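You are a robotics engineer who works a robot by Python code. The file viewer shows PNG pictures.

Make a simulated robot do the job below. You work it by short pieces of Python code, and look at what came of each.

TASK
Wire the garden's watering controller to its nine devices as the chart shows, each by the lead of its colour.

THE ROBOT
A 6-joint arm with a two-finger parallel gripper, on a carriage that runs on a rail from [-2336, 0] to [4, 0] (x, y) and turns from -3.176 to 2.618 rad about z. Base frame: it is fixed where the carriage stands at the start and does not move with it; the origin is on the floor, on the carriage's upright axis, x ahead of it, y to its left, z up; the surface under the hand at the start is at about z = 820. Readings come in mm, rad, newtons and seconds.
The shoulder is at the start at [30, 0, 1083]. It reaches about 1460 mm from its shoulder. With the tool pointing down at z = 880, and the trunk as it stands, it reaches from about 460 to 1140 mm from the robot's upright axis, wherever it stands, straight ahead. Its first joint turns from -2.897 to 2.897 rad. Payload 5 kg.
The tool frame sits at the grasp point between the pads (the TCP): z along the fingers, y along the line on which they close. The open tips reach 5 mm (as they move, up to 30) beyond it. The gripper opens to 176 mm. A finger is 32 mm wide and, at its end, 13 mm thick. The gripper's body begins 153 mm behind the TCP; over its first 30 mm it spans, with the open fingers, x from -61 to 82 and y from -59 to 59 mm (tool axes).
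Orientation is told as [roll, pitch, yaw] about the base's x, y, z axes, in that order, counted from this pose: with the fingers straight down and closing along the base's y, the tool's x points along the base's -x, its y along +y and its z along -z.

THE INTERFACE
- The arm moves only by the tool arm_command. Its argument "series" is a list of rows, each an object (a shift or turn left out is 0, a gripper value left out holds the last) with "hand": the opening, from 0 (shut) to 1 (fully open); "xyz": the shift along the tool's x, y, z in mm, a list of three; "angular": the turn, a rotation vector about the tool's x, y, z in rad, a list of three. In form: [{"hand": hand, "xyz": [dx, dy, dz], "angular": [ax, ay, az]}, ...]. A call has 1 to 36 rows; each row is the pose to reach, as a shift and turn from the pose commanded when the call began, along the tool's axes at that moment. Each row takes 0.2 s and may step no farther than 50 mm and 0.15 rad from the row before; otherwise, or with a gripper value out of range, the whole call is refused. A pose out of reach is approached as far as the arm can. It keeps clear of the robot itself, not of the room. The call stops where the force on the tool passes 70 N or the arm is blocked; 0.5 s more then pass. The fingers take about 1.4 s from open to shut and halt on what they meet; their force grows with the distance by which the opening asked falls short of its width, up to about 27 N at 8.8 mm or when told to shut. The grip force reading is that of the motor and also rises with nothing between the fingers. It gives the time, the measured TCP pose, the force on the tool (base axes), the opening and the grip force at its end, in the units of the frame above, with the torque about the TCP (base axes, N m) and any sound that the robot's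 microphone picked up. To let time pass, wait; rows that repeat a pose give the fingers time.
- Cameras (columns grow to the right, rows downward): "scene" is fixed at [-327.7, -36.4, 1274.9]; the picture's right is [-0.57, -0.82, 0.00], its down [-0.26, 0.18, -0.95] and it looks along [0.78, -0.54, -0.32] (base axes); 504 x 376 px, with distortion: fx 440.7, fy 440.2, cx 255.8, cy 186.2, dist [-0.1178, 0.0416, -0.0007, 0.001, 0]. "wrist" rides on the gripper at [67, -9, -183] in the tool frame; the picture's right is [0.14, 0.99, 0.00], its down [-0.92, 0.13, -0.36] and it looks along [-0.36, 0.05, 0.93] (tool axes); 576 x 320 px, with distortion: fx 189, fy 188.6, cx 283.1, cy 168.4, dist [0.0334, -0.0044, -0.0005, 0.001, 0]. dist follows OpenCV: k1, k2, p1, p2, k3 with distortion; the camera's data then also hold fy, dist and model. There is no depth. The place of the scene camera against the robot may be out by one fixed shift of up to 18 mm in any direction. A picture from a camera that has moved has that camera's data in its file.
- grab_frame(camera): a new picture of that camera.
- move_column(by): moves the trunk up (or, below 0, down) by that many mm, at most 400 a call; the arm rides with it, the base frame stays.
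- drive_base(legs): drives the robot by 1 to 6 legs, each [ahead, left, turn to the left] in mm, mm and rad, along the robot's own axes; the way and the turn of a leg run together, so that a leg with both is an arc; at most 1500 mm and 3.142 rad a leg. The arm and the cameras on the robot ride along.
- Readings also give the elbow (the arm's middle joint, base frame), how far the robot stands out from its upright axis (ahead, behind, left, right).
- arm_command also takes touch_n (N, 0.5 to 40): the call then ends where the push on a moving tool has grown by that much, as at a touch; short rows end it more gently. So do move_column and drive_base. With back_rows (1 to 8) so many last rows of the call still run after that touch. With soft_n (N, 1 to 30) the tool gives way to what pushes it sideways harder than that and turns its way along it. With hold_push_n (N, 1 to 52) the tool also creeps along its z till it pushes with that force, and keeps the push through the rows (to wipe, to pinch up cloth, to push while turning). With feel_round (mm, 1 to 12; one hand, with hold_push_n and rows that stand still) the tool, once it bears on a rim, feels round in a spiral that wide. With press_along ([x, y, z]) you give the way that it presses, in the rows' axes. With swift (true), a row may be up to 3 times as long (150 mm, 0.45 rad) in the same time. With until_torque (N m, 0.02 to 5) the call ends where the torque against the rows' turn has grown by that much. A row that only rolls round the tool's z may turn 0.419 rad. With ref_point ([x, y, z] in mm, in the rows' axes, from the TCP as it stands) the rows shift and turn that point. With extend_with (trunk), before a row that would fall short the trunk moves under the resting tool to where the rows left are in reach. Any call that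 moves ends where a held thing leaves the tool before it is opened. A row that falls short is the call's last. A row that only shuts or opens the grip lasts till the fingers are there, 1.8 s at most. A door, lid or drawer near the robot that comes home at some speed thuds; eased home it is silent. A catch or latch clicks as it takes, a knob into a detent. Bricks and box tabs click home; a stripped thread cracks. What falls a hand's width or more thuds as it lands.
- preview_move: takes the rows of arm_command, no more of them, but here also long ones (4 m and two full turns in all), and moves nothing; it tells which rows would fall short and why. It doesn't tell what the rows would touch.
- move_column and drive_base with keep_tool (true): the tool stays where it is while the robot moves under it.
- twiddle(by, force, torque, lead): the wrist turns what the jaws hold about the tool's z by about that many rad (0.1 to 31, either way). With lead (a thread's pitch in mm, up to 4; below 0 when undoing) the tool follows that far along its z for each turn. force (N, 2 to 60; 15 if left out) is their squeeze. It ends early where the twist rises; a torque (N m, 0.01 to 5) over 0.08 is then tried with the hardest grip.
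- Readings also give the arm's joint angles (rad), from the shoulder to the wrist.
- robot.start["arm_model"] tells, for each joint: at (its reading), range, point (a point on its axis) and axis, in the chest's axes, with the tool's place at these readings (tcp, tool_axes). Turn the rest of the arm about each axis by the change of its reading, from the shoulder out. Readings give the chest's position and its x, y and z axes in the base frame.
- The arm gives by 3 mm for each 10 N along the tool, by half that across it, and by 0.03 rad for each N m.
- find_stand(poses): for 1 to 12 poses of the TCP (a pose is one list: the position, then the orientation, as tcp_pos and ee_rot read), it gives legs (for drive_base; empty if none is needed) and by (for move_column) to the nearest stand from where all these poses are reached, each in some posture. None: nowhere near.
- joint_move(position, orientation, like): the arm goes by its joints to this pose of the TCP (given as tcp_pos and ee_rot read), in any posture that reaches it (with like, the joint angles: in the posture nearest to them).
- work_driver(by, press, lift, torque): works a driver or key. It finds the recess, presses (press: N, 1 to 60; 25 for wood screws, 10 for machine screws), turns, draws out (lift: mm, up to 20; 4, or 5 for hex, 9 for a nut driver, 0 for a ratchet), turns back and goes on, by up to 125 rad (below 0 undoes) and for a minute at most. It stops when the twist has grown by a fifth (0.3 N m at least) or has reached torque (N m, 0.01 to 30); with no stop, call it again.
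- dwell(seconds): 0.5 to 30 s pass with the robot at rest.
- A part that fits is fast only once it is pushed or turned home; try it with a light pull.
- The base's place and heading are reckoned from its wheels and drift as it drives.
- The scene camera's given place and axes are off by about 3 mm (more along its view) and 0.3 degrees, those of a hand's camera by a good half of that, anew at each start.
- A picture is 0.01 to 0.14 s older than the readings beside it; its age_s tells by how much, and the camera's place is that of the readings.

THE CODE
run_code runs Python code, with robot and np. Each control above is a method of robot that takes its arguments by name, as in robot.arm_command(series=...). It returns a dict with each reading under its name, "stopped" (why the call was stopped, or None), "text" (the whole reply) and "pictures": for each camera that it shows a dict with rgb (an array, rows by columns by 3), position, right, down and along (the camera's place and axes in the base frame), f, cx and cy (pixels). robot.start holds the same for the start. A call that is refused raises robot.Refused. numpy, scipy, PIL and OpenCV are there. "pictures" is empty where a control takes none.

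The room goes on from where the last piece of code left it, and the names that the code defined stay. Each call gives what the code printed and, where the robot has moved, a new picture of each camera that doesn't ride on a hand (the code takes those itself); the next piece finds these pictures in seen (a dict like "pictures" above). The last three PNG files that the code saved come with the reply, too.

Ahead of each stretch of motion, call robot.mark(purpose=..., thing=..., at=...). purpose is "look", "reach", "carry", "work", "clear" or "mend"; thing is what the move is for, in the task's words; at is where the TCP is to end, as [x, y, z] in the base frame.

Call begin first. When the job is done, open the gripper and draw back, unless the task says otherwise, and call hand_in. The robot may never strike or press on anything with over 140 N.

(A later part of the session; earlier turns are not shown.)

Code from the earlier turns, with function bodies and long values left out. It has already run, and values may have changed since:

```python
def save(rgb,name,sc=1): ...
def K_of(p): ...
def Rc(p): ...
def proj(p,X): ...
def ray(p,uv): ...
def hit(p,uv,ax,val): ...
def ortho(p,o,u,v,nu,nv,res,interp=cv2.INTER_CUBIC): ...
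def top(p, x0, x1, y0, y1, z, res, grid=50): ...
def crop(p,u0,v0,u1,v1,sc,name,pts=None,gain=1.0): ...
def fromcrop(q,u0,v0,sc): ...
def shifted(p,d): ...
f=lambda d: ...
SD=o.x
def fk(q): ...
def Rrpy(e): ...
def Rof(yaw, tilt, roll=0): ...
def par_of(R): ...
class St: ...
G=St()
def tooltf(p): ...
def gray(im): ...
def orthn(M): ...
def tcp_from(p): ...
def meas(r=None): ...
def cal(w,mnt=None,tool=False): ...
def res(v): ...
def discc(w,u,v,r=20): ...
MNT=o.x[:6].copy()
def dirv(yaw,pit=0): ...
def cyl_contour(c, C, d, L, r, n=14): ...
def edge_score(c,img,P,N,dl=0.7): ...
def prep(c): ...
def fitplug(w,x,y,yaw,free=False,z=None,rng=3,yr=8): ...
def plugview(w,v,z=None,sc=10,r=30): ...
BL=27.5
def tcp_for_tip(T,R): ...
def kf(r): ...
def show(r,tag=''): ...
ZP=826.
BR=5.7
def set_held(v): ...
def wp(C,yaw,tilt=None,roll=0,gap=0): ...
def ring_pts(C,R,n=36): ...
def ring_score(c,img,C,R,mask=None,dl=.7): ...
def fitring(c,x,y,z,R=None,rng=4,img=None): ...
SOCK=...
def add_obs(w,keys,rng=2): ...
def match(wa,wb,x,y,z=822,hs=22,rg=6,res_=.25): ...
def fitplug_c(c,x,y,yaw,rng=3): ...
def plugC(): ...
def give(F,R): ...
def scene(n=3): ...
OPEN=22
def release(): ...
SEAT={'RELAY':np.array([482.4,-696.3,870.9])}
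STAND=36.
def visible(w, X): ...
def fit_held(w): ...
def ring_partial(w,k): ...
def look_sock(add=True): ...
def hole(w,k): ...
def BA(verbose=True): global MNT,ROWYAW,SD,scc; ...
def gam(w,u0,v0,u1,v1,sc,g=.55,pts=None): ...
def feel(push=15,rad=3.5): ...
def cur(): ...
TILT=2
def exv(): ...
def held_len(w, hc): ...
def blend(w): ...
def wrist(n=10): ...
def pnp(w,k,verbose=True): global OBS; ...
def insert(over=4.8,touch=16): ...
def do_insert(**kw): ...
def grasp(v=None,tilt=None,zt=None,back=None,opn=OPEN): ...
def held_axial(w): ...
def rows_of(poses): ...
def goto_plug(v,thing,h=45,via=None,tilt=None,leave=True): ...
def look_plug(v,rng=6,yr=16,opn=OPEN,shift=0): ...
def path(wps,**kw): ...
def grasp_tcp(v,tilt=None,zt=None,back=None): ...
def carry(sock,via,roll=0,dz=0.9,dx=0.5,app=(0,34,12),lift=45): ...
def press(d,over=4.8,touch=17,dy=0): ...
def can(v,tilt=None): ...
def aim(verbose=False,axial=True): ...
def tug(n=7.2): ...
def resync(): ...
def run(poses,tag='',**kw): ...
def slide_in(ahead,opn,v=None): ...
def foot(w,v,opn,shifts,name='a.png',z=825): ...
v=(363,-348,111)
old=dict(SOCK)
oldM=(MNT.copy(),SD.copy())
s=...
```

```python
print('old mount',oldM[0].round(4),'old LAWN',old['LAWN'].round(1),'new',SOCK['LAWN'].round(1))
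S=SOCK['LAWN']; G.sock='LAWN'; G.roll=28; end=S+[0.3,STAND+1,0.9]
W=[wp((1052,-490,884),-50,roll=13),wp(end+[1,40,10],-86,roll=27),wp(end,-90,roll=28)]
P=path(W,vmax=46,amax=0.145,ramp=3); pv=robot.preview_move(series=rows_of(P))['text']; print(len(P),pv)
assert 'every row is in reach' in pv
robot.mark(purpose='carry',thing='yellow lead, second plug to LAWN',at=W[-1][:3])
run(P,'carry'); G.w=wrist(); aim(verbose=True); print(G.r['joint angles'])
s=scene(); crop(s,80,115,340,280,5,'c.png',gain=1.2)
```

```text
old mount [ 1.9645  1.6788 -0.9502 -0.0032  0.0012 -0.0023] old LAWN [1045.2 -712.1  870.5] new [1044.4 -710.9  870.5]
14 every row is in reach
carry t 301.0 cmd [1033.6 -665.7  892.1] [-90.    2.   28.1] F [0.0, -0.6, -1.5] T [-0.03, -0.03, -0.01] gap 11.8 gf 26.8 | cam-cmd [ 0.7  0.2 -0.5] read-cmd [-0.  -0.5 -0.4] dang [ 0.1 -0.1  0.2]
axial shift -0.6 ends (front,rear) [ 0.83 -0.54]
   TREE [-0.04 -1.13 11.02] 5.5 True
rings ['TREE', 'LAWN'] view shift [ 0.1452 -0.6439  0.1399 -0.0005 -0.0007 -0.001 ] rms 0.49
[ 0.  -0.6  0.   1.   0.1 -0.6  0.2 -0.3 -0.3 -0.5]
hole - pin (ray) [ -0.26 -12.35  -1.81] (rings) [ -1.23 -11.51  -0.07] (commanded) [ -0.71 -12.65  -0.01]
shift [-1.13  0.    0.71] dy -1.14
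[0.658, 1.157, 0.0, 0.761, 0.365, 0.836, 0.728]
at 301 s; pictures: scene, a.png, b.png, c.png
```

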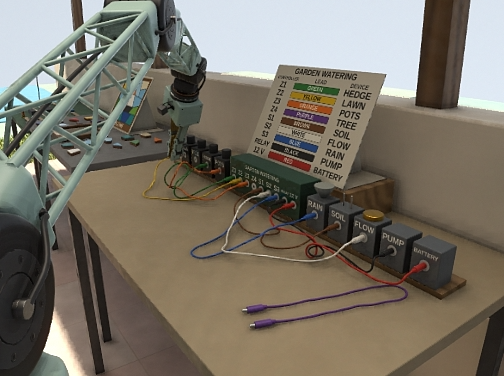

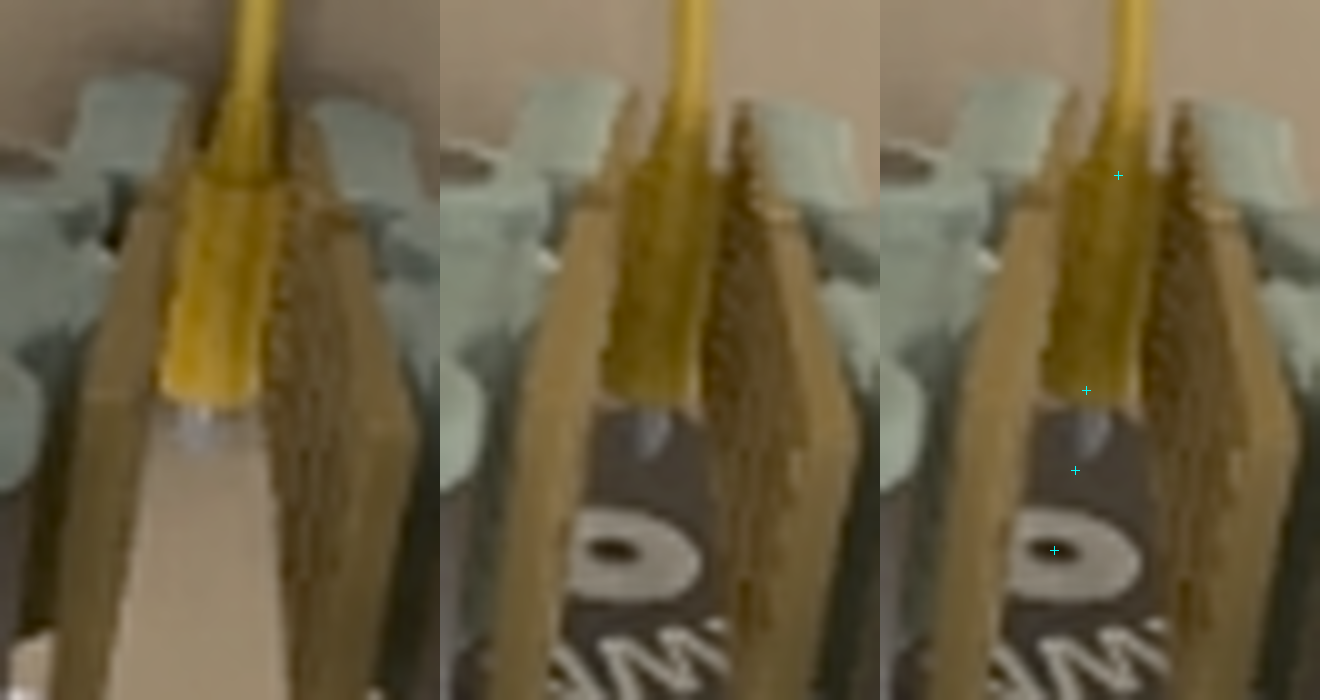

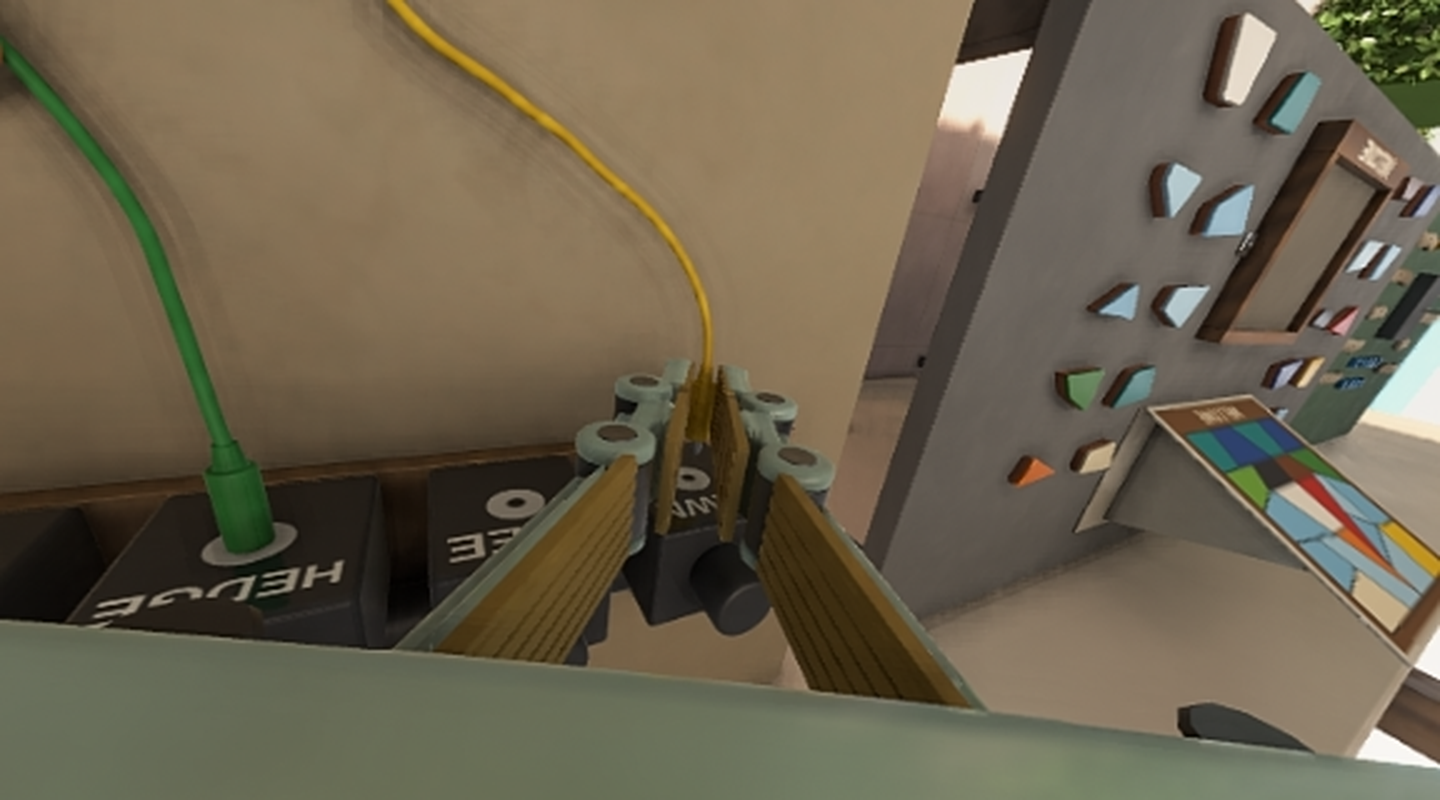

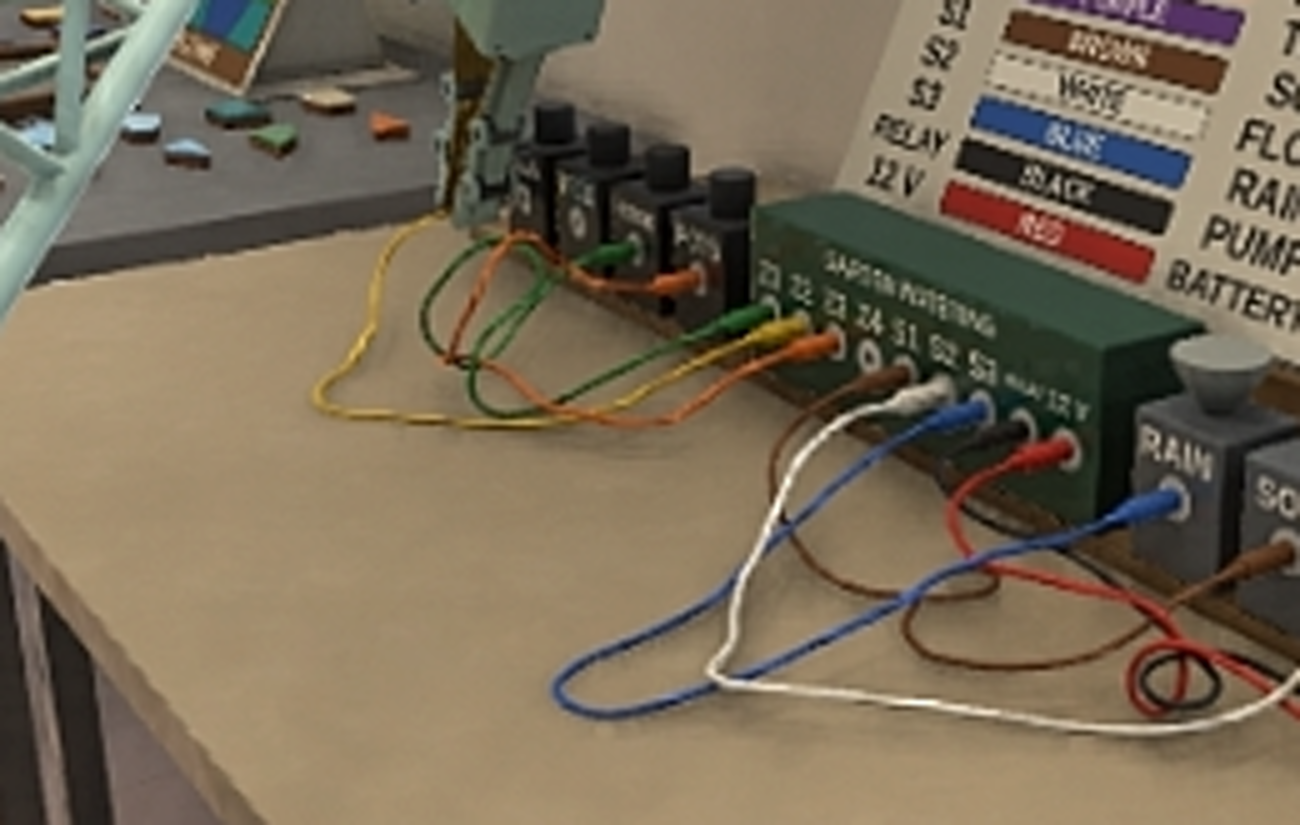

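```python
G.d=np.array([-1.3,0,0.55]); do_insert(); w=wrist(); save(w['rgb'],'c.png',2.5)
```

```text
push t 303.4 cmd [1032.8 -692.1  892.7] [-90.    2.   28.1] F [-4.4, 9.8, 2.8] T [0.24, 0.13, 0.03] gap 11.8 gf 26.0 | cam-cmd [-0.5  4.1  1. ] read-cmd [0.5 3.9 0.8] dang [ 0.  -0.8 -0.2]
   >> heard: snap
plug - socket [-1.4 14.4  1.5]
pull t 304.2 cmd [1032.2 -687.1  893.3] [-90.    2.   28.1] F [-0.4, -1.1, -2.4] T [0.0, 0.05, 0.0] gap 11.8 gf 26.8 | cam-cmd [-0.5 -1.3  0.2] read-cmd [ 1.1 -0.8  0.1] dang [ 0.1 -0.3  0. ]
   >> mean force: [-0.88, -0.82, -0.64]
plug - socket [-0.7 15.7  0.6]
at 304 s; pictures: scene, a.png, b.png, c.png
```

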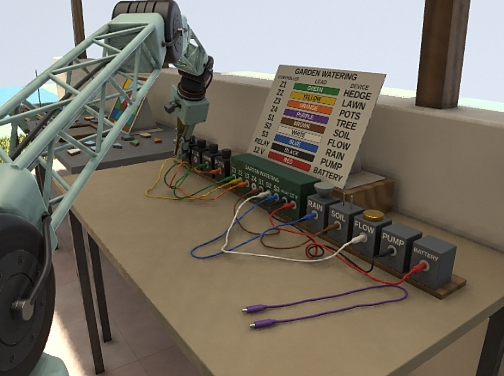

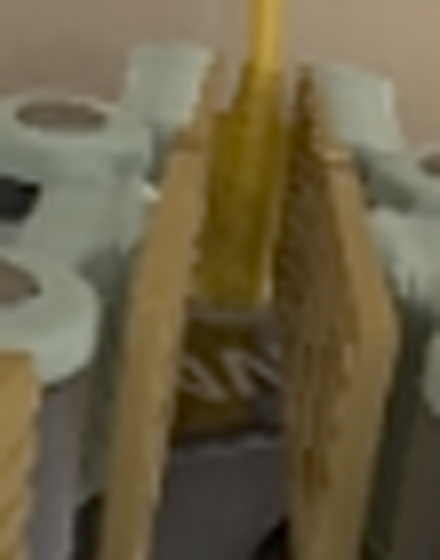

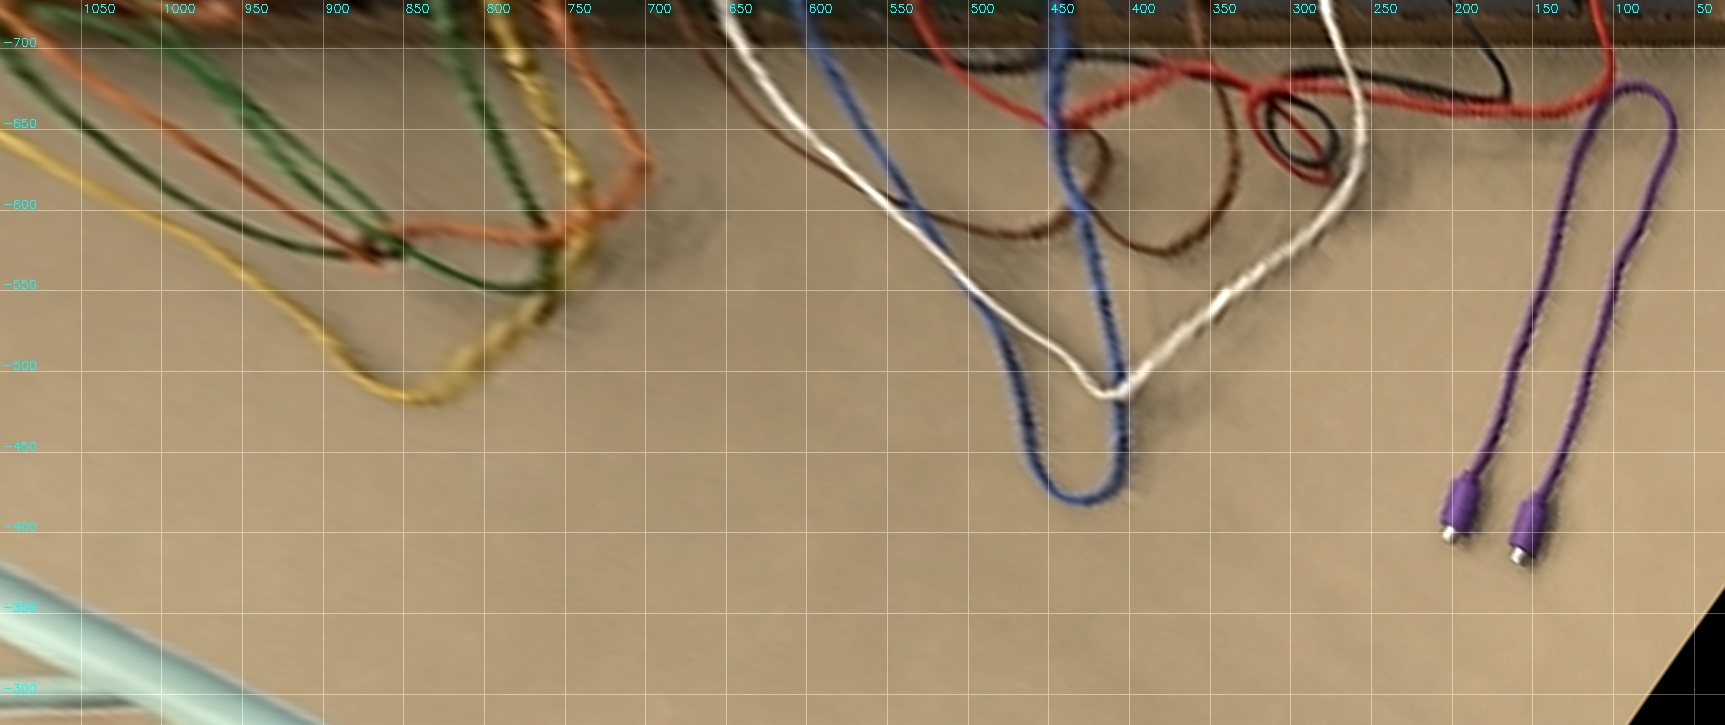

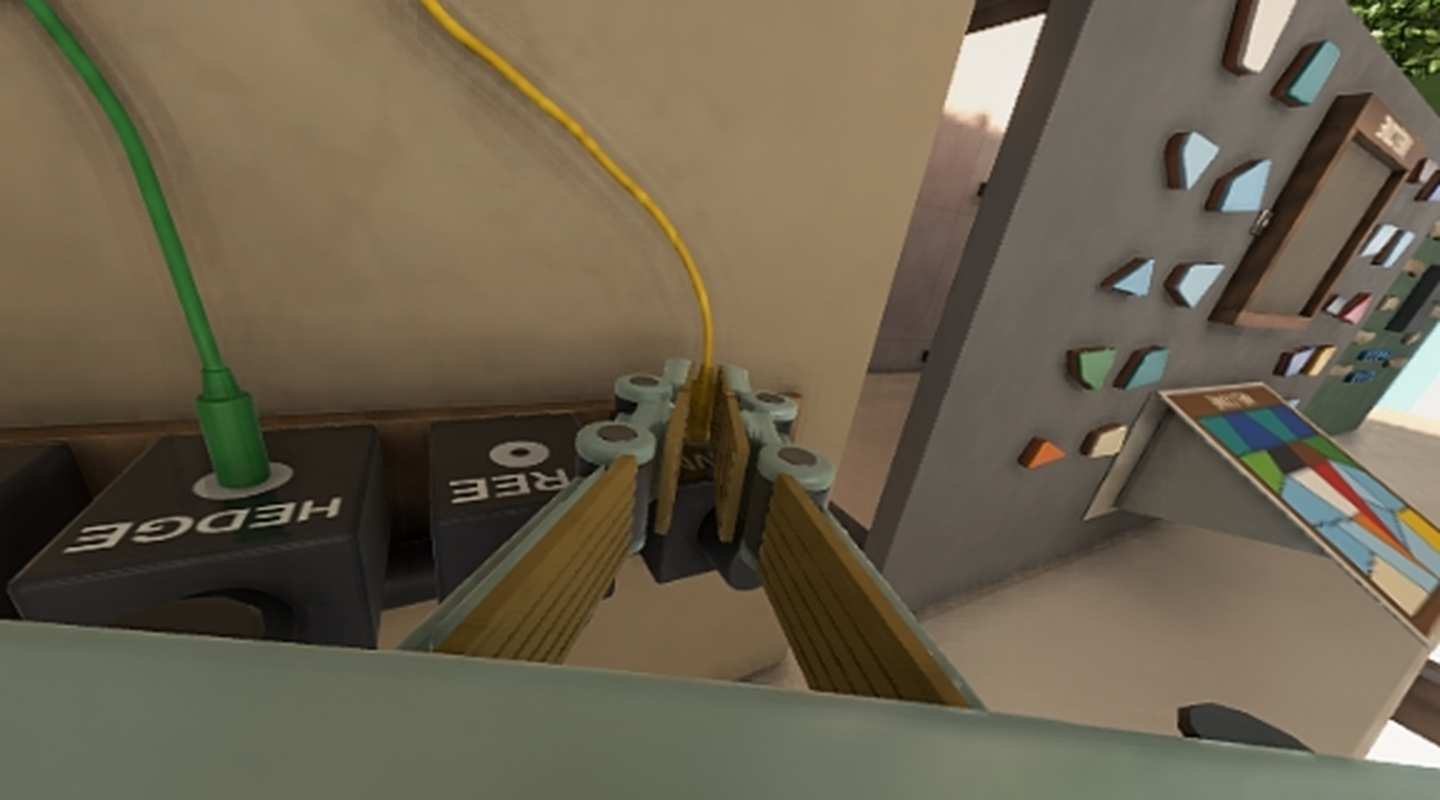

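```python
p=G.p+[0,1.3,0]; robot.mark(purpose='work',thing='yellow lead, second plug, light pull',at=list(p))
r=run([(p,G.R.copy(),0)]*3,'pull'); w=wrist(); save(gam(w,250,138,305,208,8,.7),'a.png')
print('plug - socket',(plugC()+give(r['force'],G.R)-SOCK['LAWN']).round(1))
for v in [(193,-416,73),(151,-403,75)]:
    for t in [2,8,15]:
        g=grasp_tcp(v,t); print(v,t,robot.preview_move(series=rows_of([(np.array([600,-500,980.]),Rof(-10,2,0),22),(g+[0,0,45],Rof(v[2],t),22),(g,Rof(v[2],t),22)]))['text'][:200])
```

```text
pull t 304.9 cmd [1032.3 -685.9  893.6] [-90.    2.   28.1] F [-0.2, -6.2, -1.6] T [-0.13, -0.01, -0.01] gap 11.8 gf 26.6 | cam-cmd [-0.9 -3.1  1.2] read-cmd [ 1.  -1.9 -0.4] dang [0.1 0.2 0.1]
   >> mean force: [-0.17, -5.88, -0.61]
plug - socket [-0.7 15.4  1. ]
(193, -416, 73) 2 every row is in reach
(193, -416, 73) 8 every row is in reach
(193, -416, 73) 15 every row is in reach
(151, -403, 75) 2 every row is in reach
(151, -403, 75) 8 every row is in reach
(151, -403, 75) 15 every row is in reach
at 305 s; pictures: scene, a.png
```

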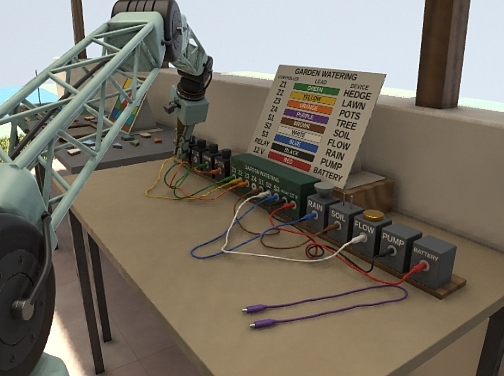

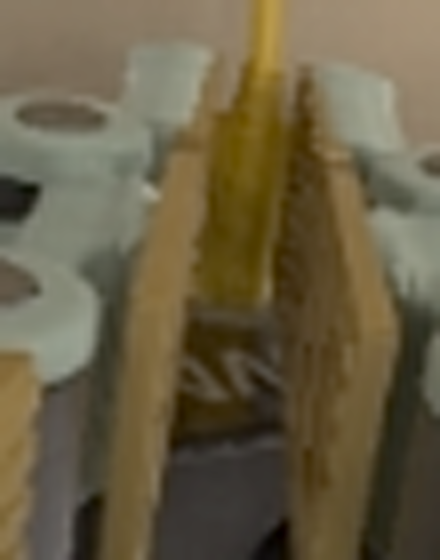

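```python
SEAT['LAWN']=None
v=(193,-416,73); goto_plug(v,'purple lead, first plug',via=[[930,-560,980,-64,TILT,15,OPEN],[620,-470,985,0,TILT,2,OPEN+1],[300,-428,950,58,TILT,0,OPEN+2]]); look_plug(v); print(G.r['joint angles'])
```

```text
open t 306.4 cmd [1032.3 -686.4  893.6] [-90.    2.   28.1] F [-0.6, 0.4, 0.0] T [0.0, -0.01, -0.03] gap 22.1 gf 0.1 | cam-cmd [-1.  -2.6  1.1] read-cmd [ 0.9 -1.4 -0.4] dang [0.1 0.1 0.1]
   >> mean force: [-0.17, -0.36, -0.11]
over t 311.7 cmd [ 191.3 -423.6  897. ] [73.   2.  -0.1] F [-0.8, -1.3, -0.2] T [0.05, -0.05, -0.01] gap 26.1 gf 0.0 | cam-cmd [-0.3 -0.2  0.2] read-cmd [0.6 0.3 0.4] dang [-0.1  0.1 -0.2]
plug [ 195.48 -417.49   72.45] 4.42
[1.227, 0.382, 0.0, 2.47, 0.084, 0.318, -2.58]
at 312 s; pictures: scene, a.png, b.png
```

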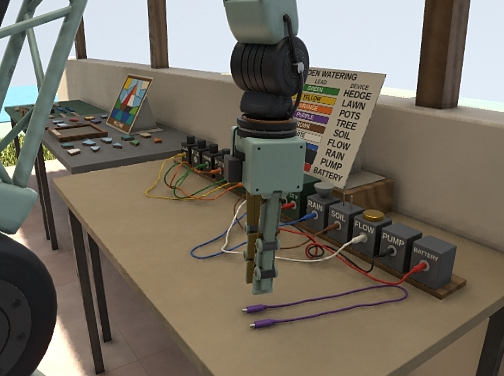

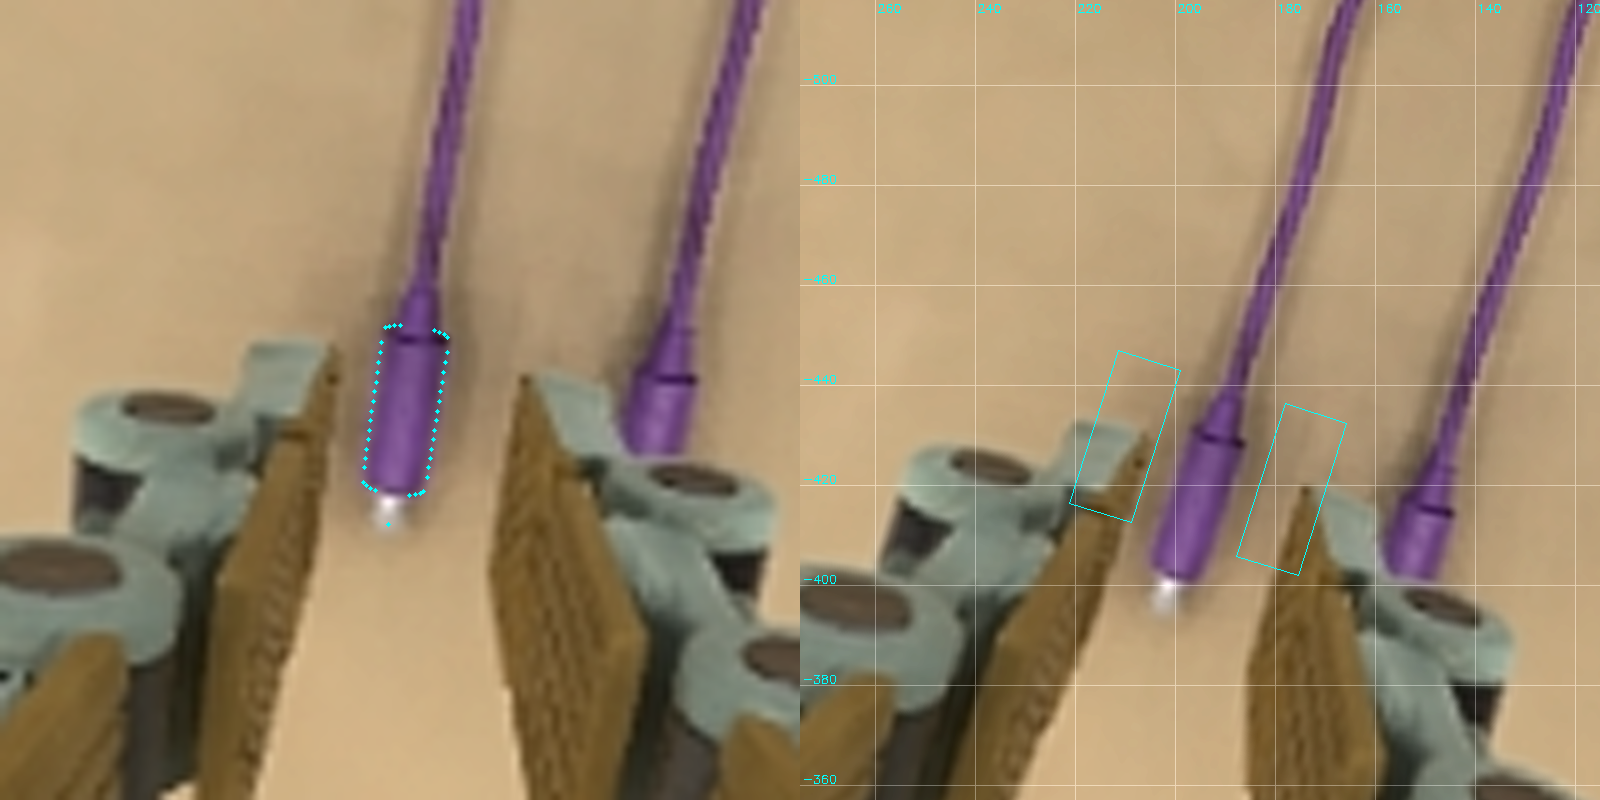

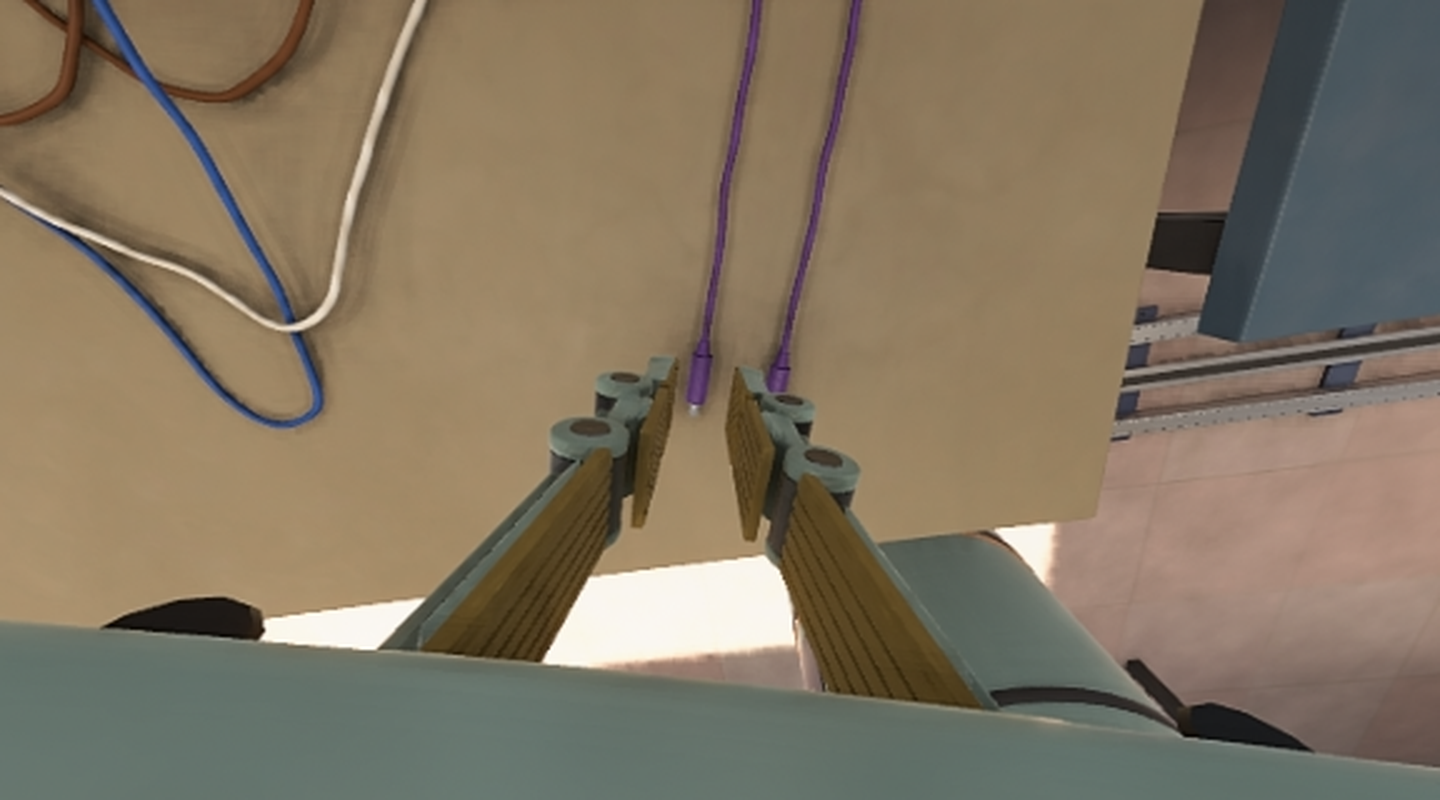

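```python
if grasp():
    carry('Z4',[(370,-395,935,36),(525,-465,985,-12),(600,-580,965,-64)],app=(0,26,24),lift=40); aim()
    s=scene(); save(np.clip(top(s,30,1100,-730,-280,825,0.62,50)*1.3,0,255),'c.png')
```

```text
down t 313.1 cmd [ 192.2 -424.9  850.6] [72.4  2.   0. ] F [0.6, 0.2, -0.1] T [-0.01, -0.02, -0.02] gap 22.4 gf 0.0 | cam-cmd [-0.9  0.1 -0.3] read-cmd [-0.8  1.1  0.9] dang [-0.   0.   0.1]
shut t 313.8 cmd [ 191.9 -424.7  850.7] [72.4  2.   0. ] F [0.0, 0.7, -0.7] T [0.0, 0.01, 0.02] gap 12.4 gf 26.5 | cam-cmd [-0.6 -0.1 -0.3] read-cmd [-0.4  1.   0.9] dang [-0.   0.   0.1]
   >> mean force: [-0.05, -0.15, -0.04]
held [-7.34  0.   24.72] [0.27 1.21]
25
carry t 319.2 cmd [ 617.8 -666.3  895.3] [-90.   2.  -0.] F [-0.1, 0.0, 1.2] T [0.03, 0.01, 0.03] gap 12.4 gf 26.7 | cam-cmd [ 0.5 -0.  -0.4] read-cmd [-1.   0.2 -0.1] dang [ 0.1 -0.2 -0.1]
axial shift 0.3 ends (front,rear) [0.26 0.26]
rings ['TREE', 'Z4'] view shift [ 0.0646 -0.3855  0.2375 -0.0005  0.0001  0.0007] rms 0.22
hole - pin (ray) [  0.13 -11.31  -1.37] (rings) [  0.11 -10.83  -0.4 ] (commanded) [  0.03 -11.21  -0.35]
shift [0.27 0.   0.38] dy -0.38
at 319 s; pictures: scene, a.png, b.png, c.png
```

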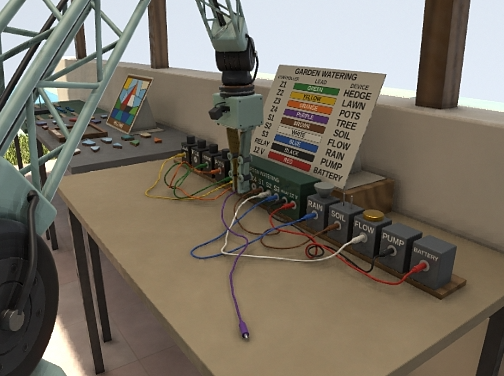

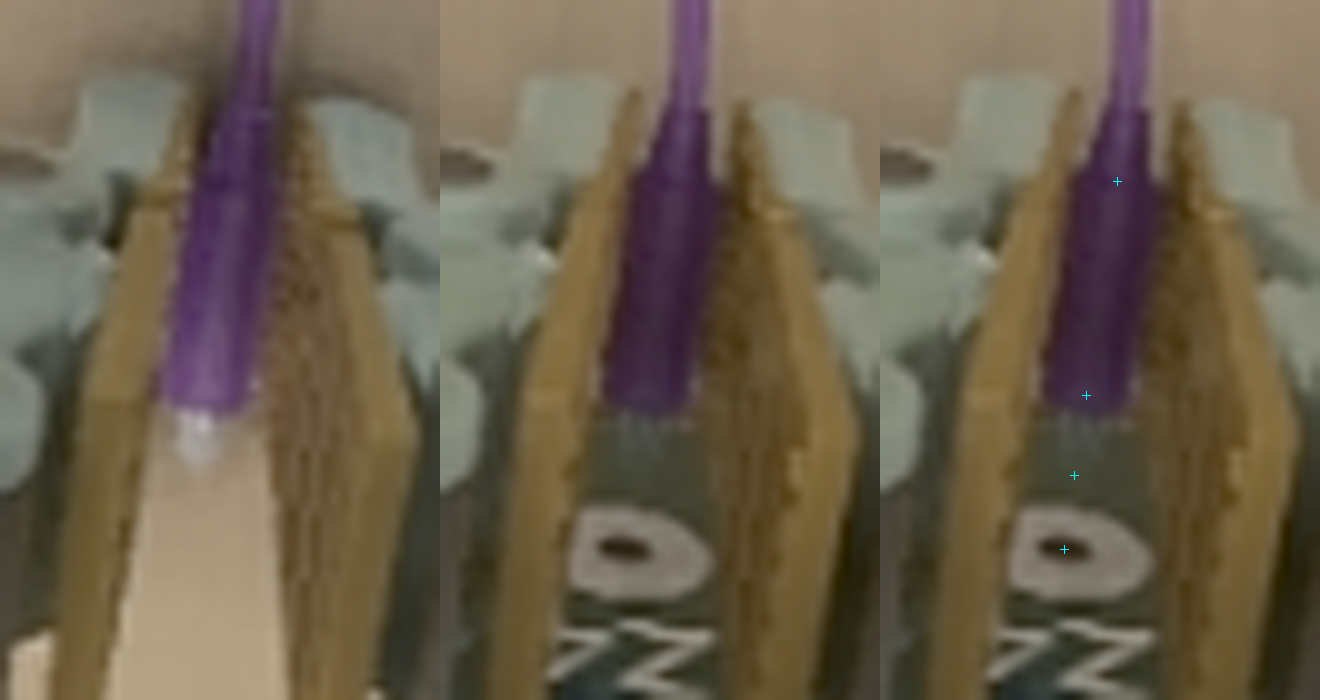

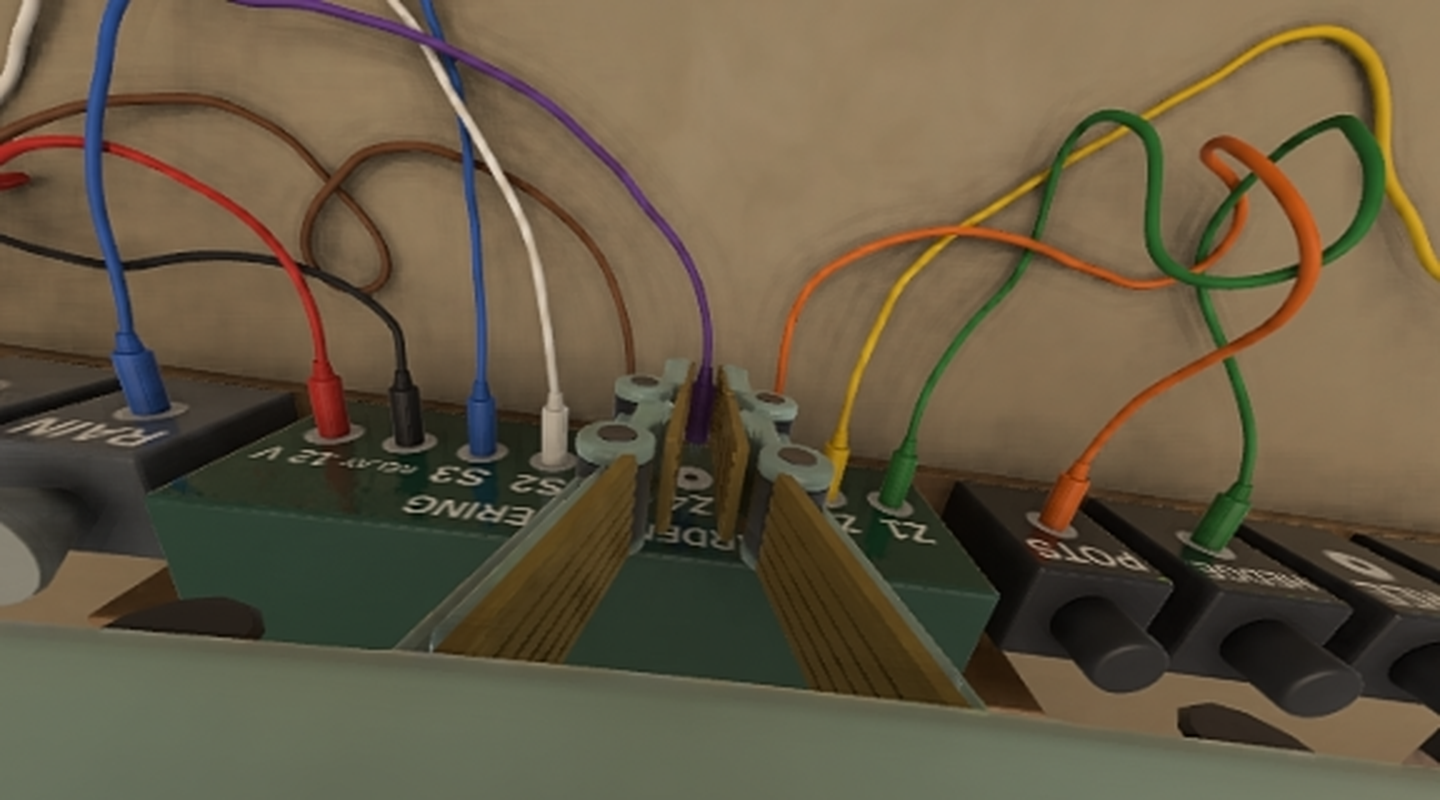

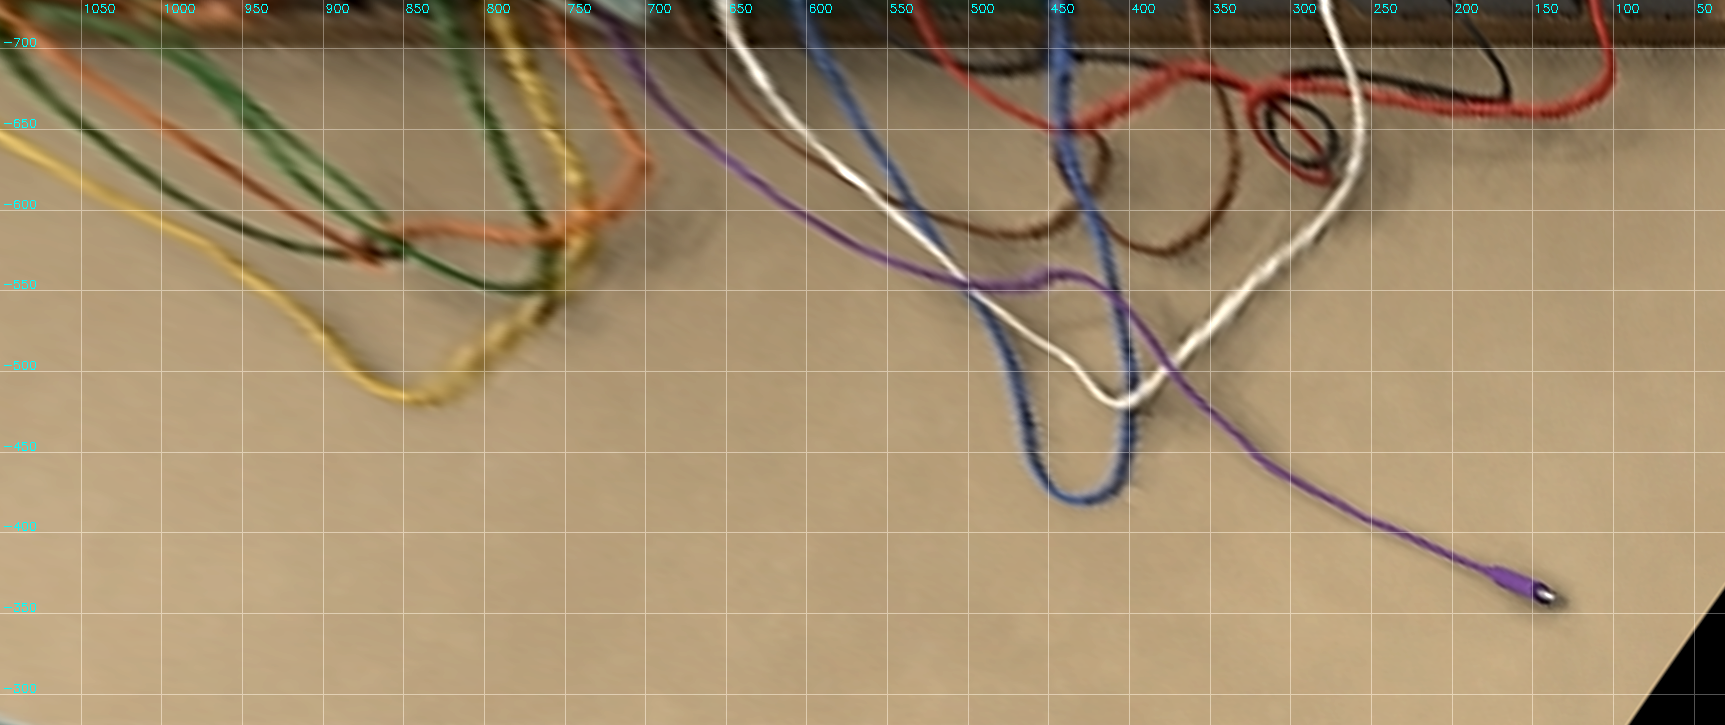

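```python
G.d[2]=0.2; do_insert()
```

```text
push t 321.5 cmd [ 618.3 -692.3  895.5] [-90.   2.  -0.] F [-1.9, 14.8, 3.5] T [0.36, 0.01, -0.01] gap 12.4 gf 26.2 | cam-cmd [0.3 5.4 0.8] read-cmd [0.1 4.1 1.3] dang [ 0.  -0.8 -0.3]
   >> heard: snap
plug - socket [-0.  15.   1.6]
pull t 322.4 cmd [ 617.9 -685.7  895.6] [-90.   2.  -0.] F [1.2, -2.0, 2.7] T [-0.07, -0.01, 0.01] gap 12.4 gf 26.8 | cam-cmd [-0.2 -1.6 -0.5] read-cmd [ 0.4 -2.   0.7] dang [0.  0.2 0.1]
   >> mean force: [0.36, -1.3, 1.75]
plug - socket [ 0.4 15.9  1.4]
HOLDS
at 322 s; pictures: scene, a.png, b.png
```

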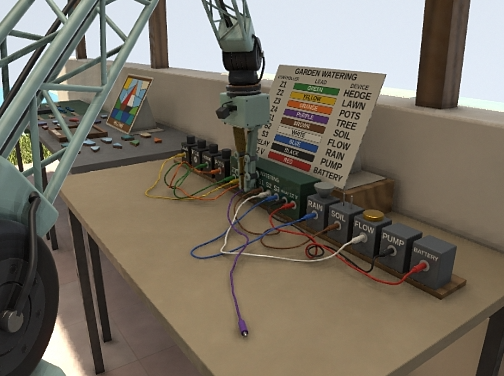

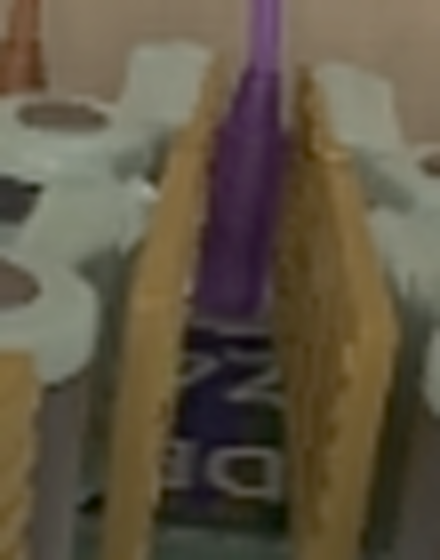

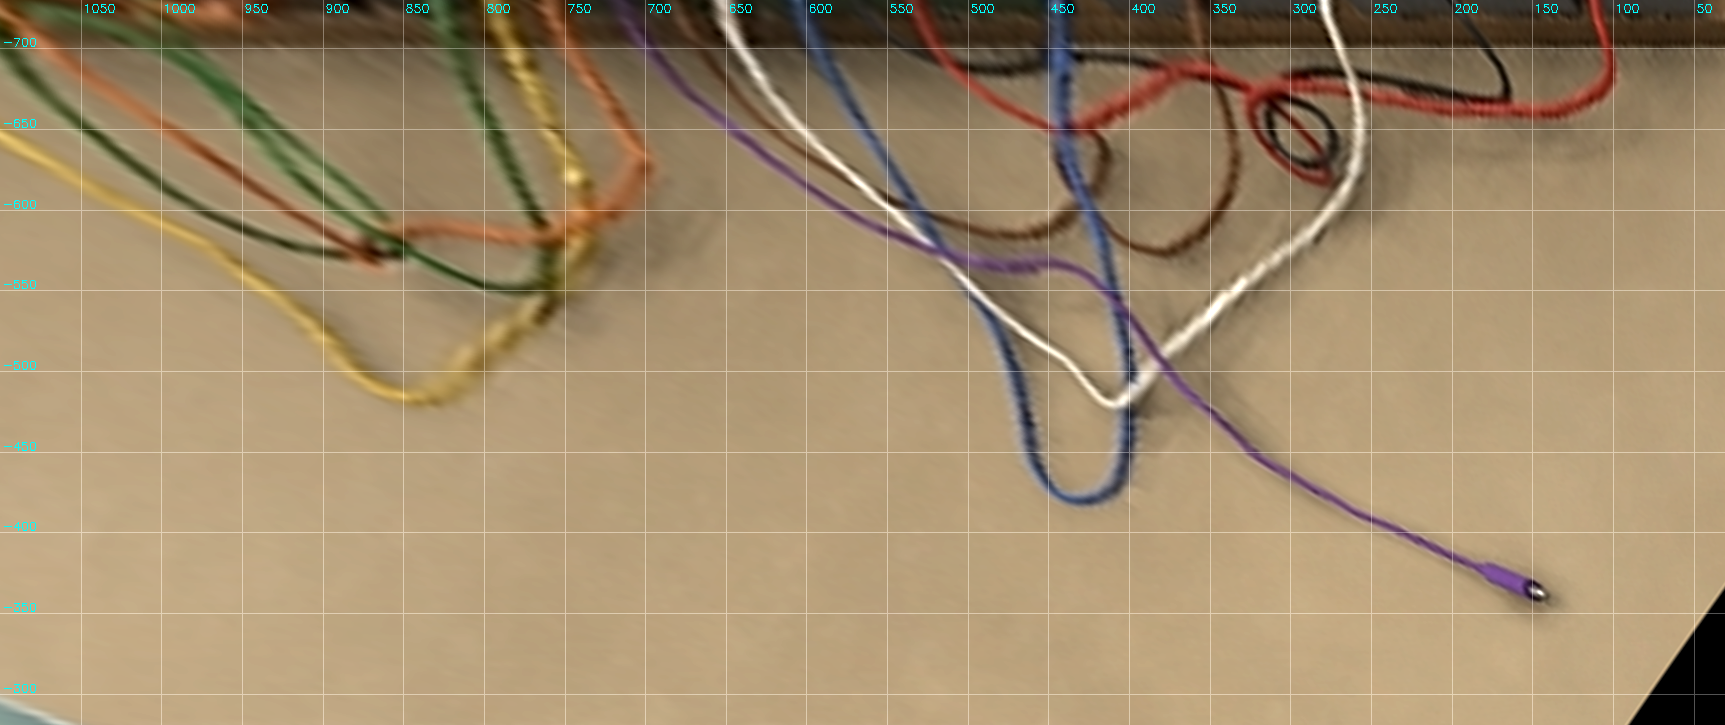

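```python
p=G.p+[0,1.1,.2]; robot.mark(purpose='work',thing='purple lead, first plug, light pull',at=list(p))
r=run([(p,G.R.copy(),0)]*3,'pull'); print('plug - socket',(plugC()+give(r['force'],G.R)-SOCK['Z4']).round(1))
s=scene(6); crop(s,220,295,270,350,14,'a.png',gain=1.3)
for yaw in (147,155,163):
    v,sc_=None,None
for v in [(161,-369,-205),(161,-369,-215),(161,-369,-195)]:
    for t in [2,6,12]:
        g=grasp_tcp(v,t); print(v,t,robot.preview_move(series=rows_of([(np.array([400,-500,980.]),Rof(-150,2,0),22),(g+[0,0,45],Rof(v[2],t),22),(g,Rof(v[2],t),22)]))['text'][:300])
img=prep(s)
def f(v):
    P,N=cyl_contour(s,np.array([v[0],v[1],ZP]),dirv(v[2]),BL,BR); return -np.sqrt(edge_score(s,img,P,N)).mean()
g=sorted([(x,y,a) for x in range(154,170,2) for y in range(-375,-362,2) for a in range(143,170,4)],key=f)[:3]; print(g,[round(f(q),2) for q in g])
```

```text
pull t 323.1 cmd [ 618.  -684.9  895.7] [-90.   2.  -0.] F [-1.1, -5.5, 1.2] T [-0.19, 0.02, -0.01] gap 12.4 gf 26.4 | cam-cmd [-0.5 -2.7 -0.1] read-cmd [ 0.4 -2.2  0.3] dang [-0.1  0.4 -0.1]
   >> mean force: [-1.22, -5.01, 2.18]
plug - socket [-0.1 15.7  1.1]
(161, -369, -205) 2 would fall short: row 2, 3 (row 2: joint 3 at its end (1 is at the shoulder); short by 11.0 mm and 0.035 rad; no clear posture reaches the last pose from here; it does with the tool turned by [0.244, -0.105, -0.017] rad about the base axes; with extend_with the robot looks for a place from which the
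(161, -369, -205) 6 every row is in reach
(161, -369, -205) 12 every row is in reach
(161, -369, -215) 2 would fall short: row 2, 3 (row 2: joint 3 at its end (1 is at the shoulder); short by 8.0 mm and 0.035 rad; no clear posture reaches the last pose from here; it does with the tool turned by [0.209, -0.157, -0.017] rad about the base axes; with extend_with the robot looks for a place from which the 
(161, -369, -215) 6 every row is in reach
(161, -369, -215) 12 every row is in reach
(161, -369, -195) 2 would fall short: row 2, 3 (row 2: joint 3 at its end (1 is at the shoulder); short by 17.0 mm and 0.052 rad; no clear posture reaches the last pose from here; it does with the tool turned by [0.244, -0.07, -0.017] rad about the base axes; with extend_with the robot looks for a place from which the 
(161, -369, -195) 6 would fall short: row 3 (row 3: joint 3 at its end (1 is at the shoulder); short by 33.0 mm and 0.0 rad; the last pose is in reach with the trunk moved by -50.0 mm; with extend_with the robot looks for a place from which the rows are in reach)
(161, -369, -195) 12 every row is in reach
[(162, -369, 159), (162, -369, 155), (160, -369, 155)] [np.float64(-4.65), np.float64(-4.62), np.float64(-4.51)]
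at 323 s; pictures: scene, a.png
```

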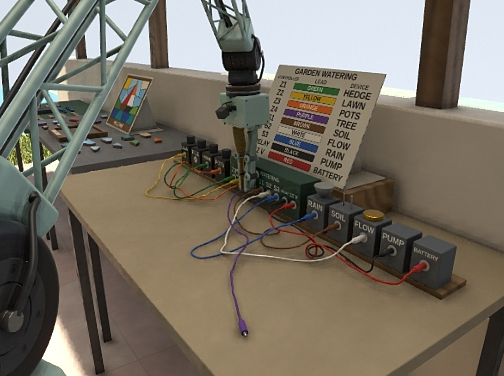

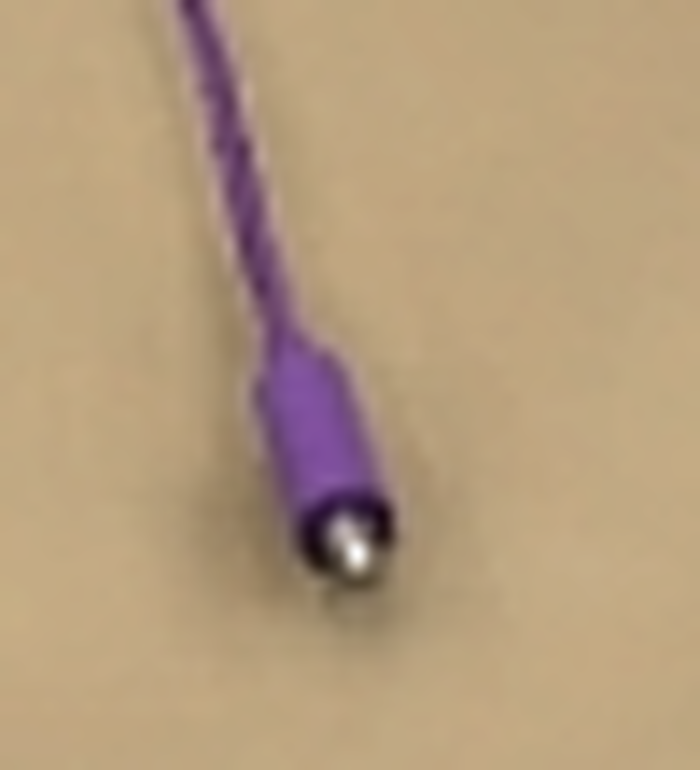

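```python
v=(161.5,-369,-204); goto_plug(v,'purple lead, second plug',tilt=6.5); look_plug(v); print(G.r['joint angles']); can(G.v,6.5)
```

```text
open t 324.3 cmd [ 618.1 -685.3  895.6] [-90.    2.1  -0.1] F [0.3, 0.8, -0.2] T [-0.02, 0.0, 0.0] gap 21.6 gf 0.0 | cam-cmd [-0.1 -1.3 -1. ] read-cmd [ 0.6 -1.5  0.3] dang [-0.1  0.3 -0.1]
   >> mean force: [-0.29, -0.63, 0.3]
over t 328.1 cmd [ 171.3 -371.5  897. ] [156.    6.4  -0. ] F [0.1, 0.7, 0.5] T [-0.04, -0.06, 0.01] gap 25.6 gf 0.1 | cam-cmd [-0.4  1.5 -0.1] read-cmd [0.6 0.2 0.5] dang [ 0.2 -0.2 -0.1]
plug [ 162.57 -369.63 -202.57] 4.07
[1.148, 0.36, 0.0, 2.546, -0.218, 0.326, 2.62]
every row is in reach
at 328 s; pictures: scene, a.png, b.png
```

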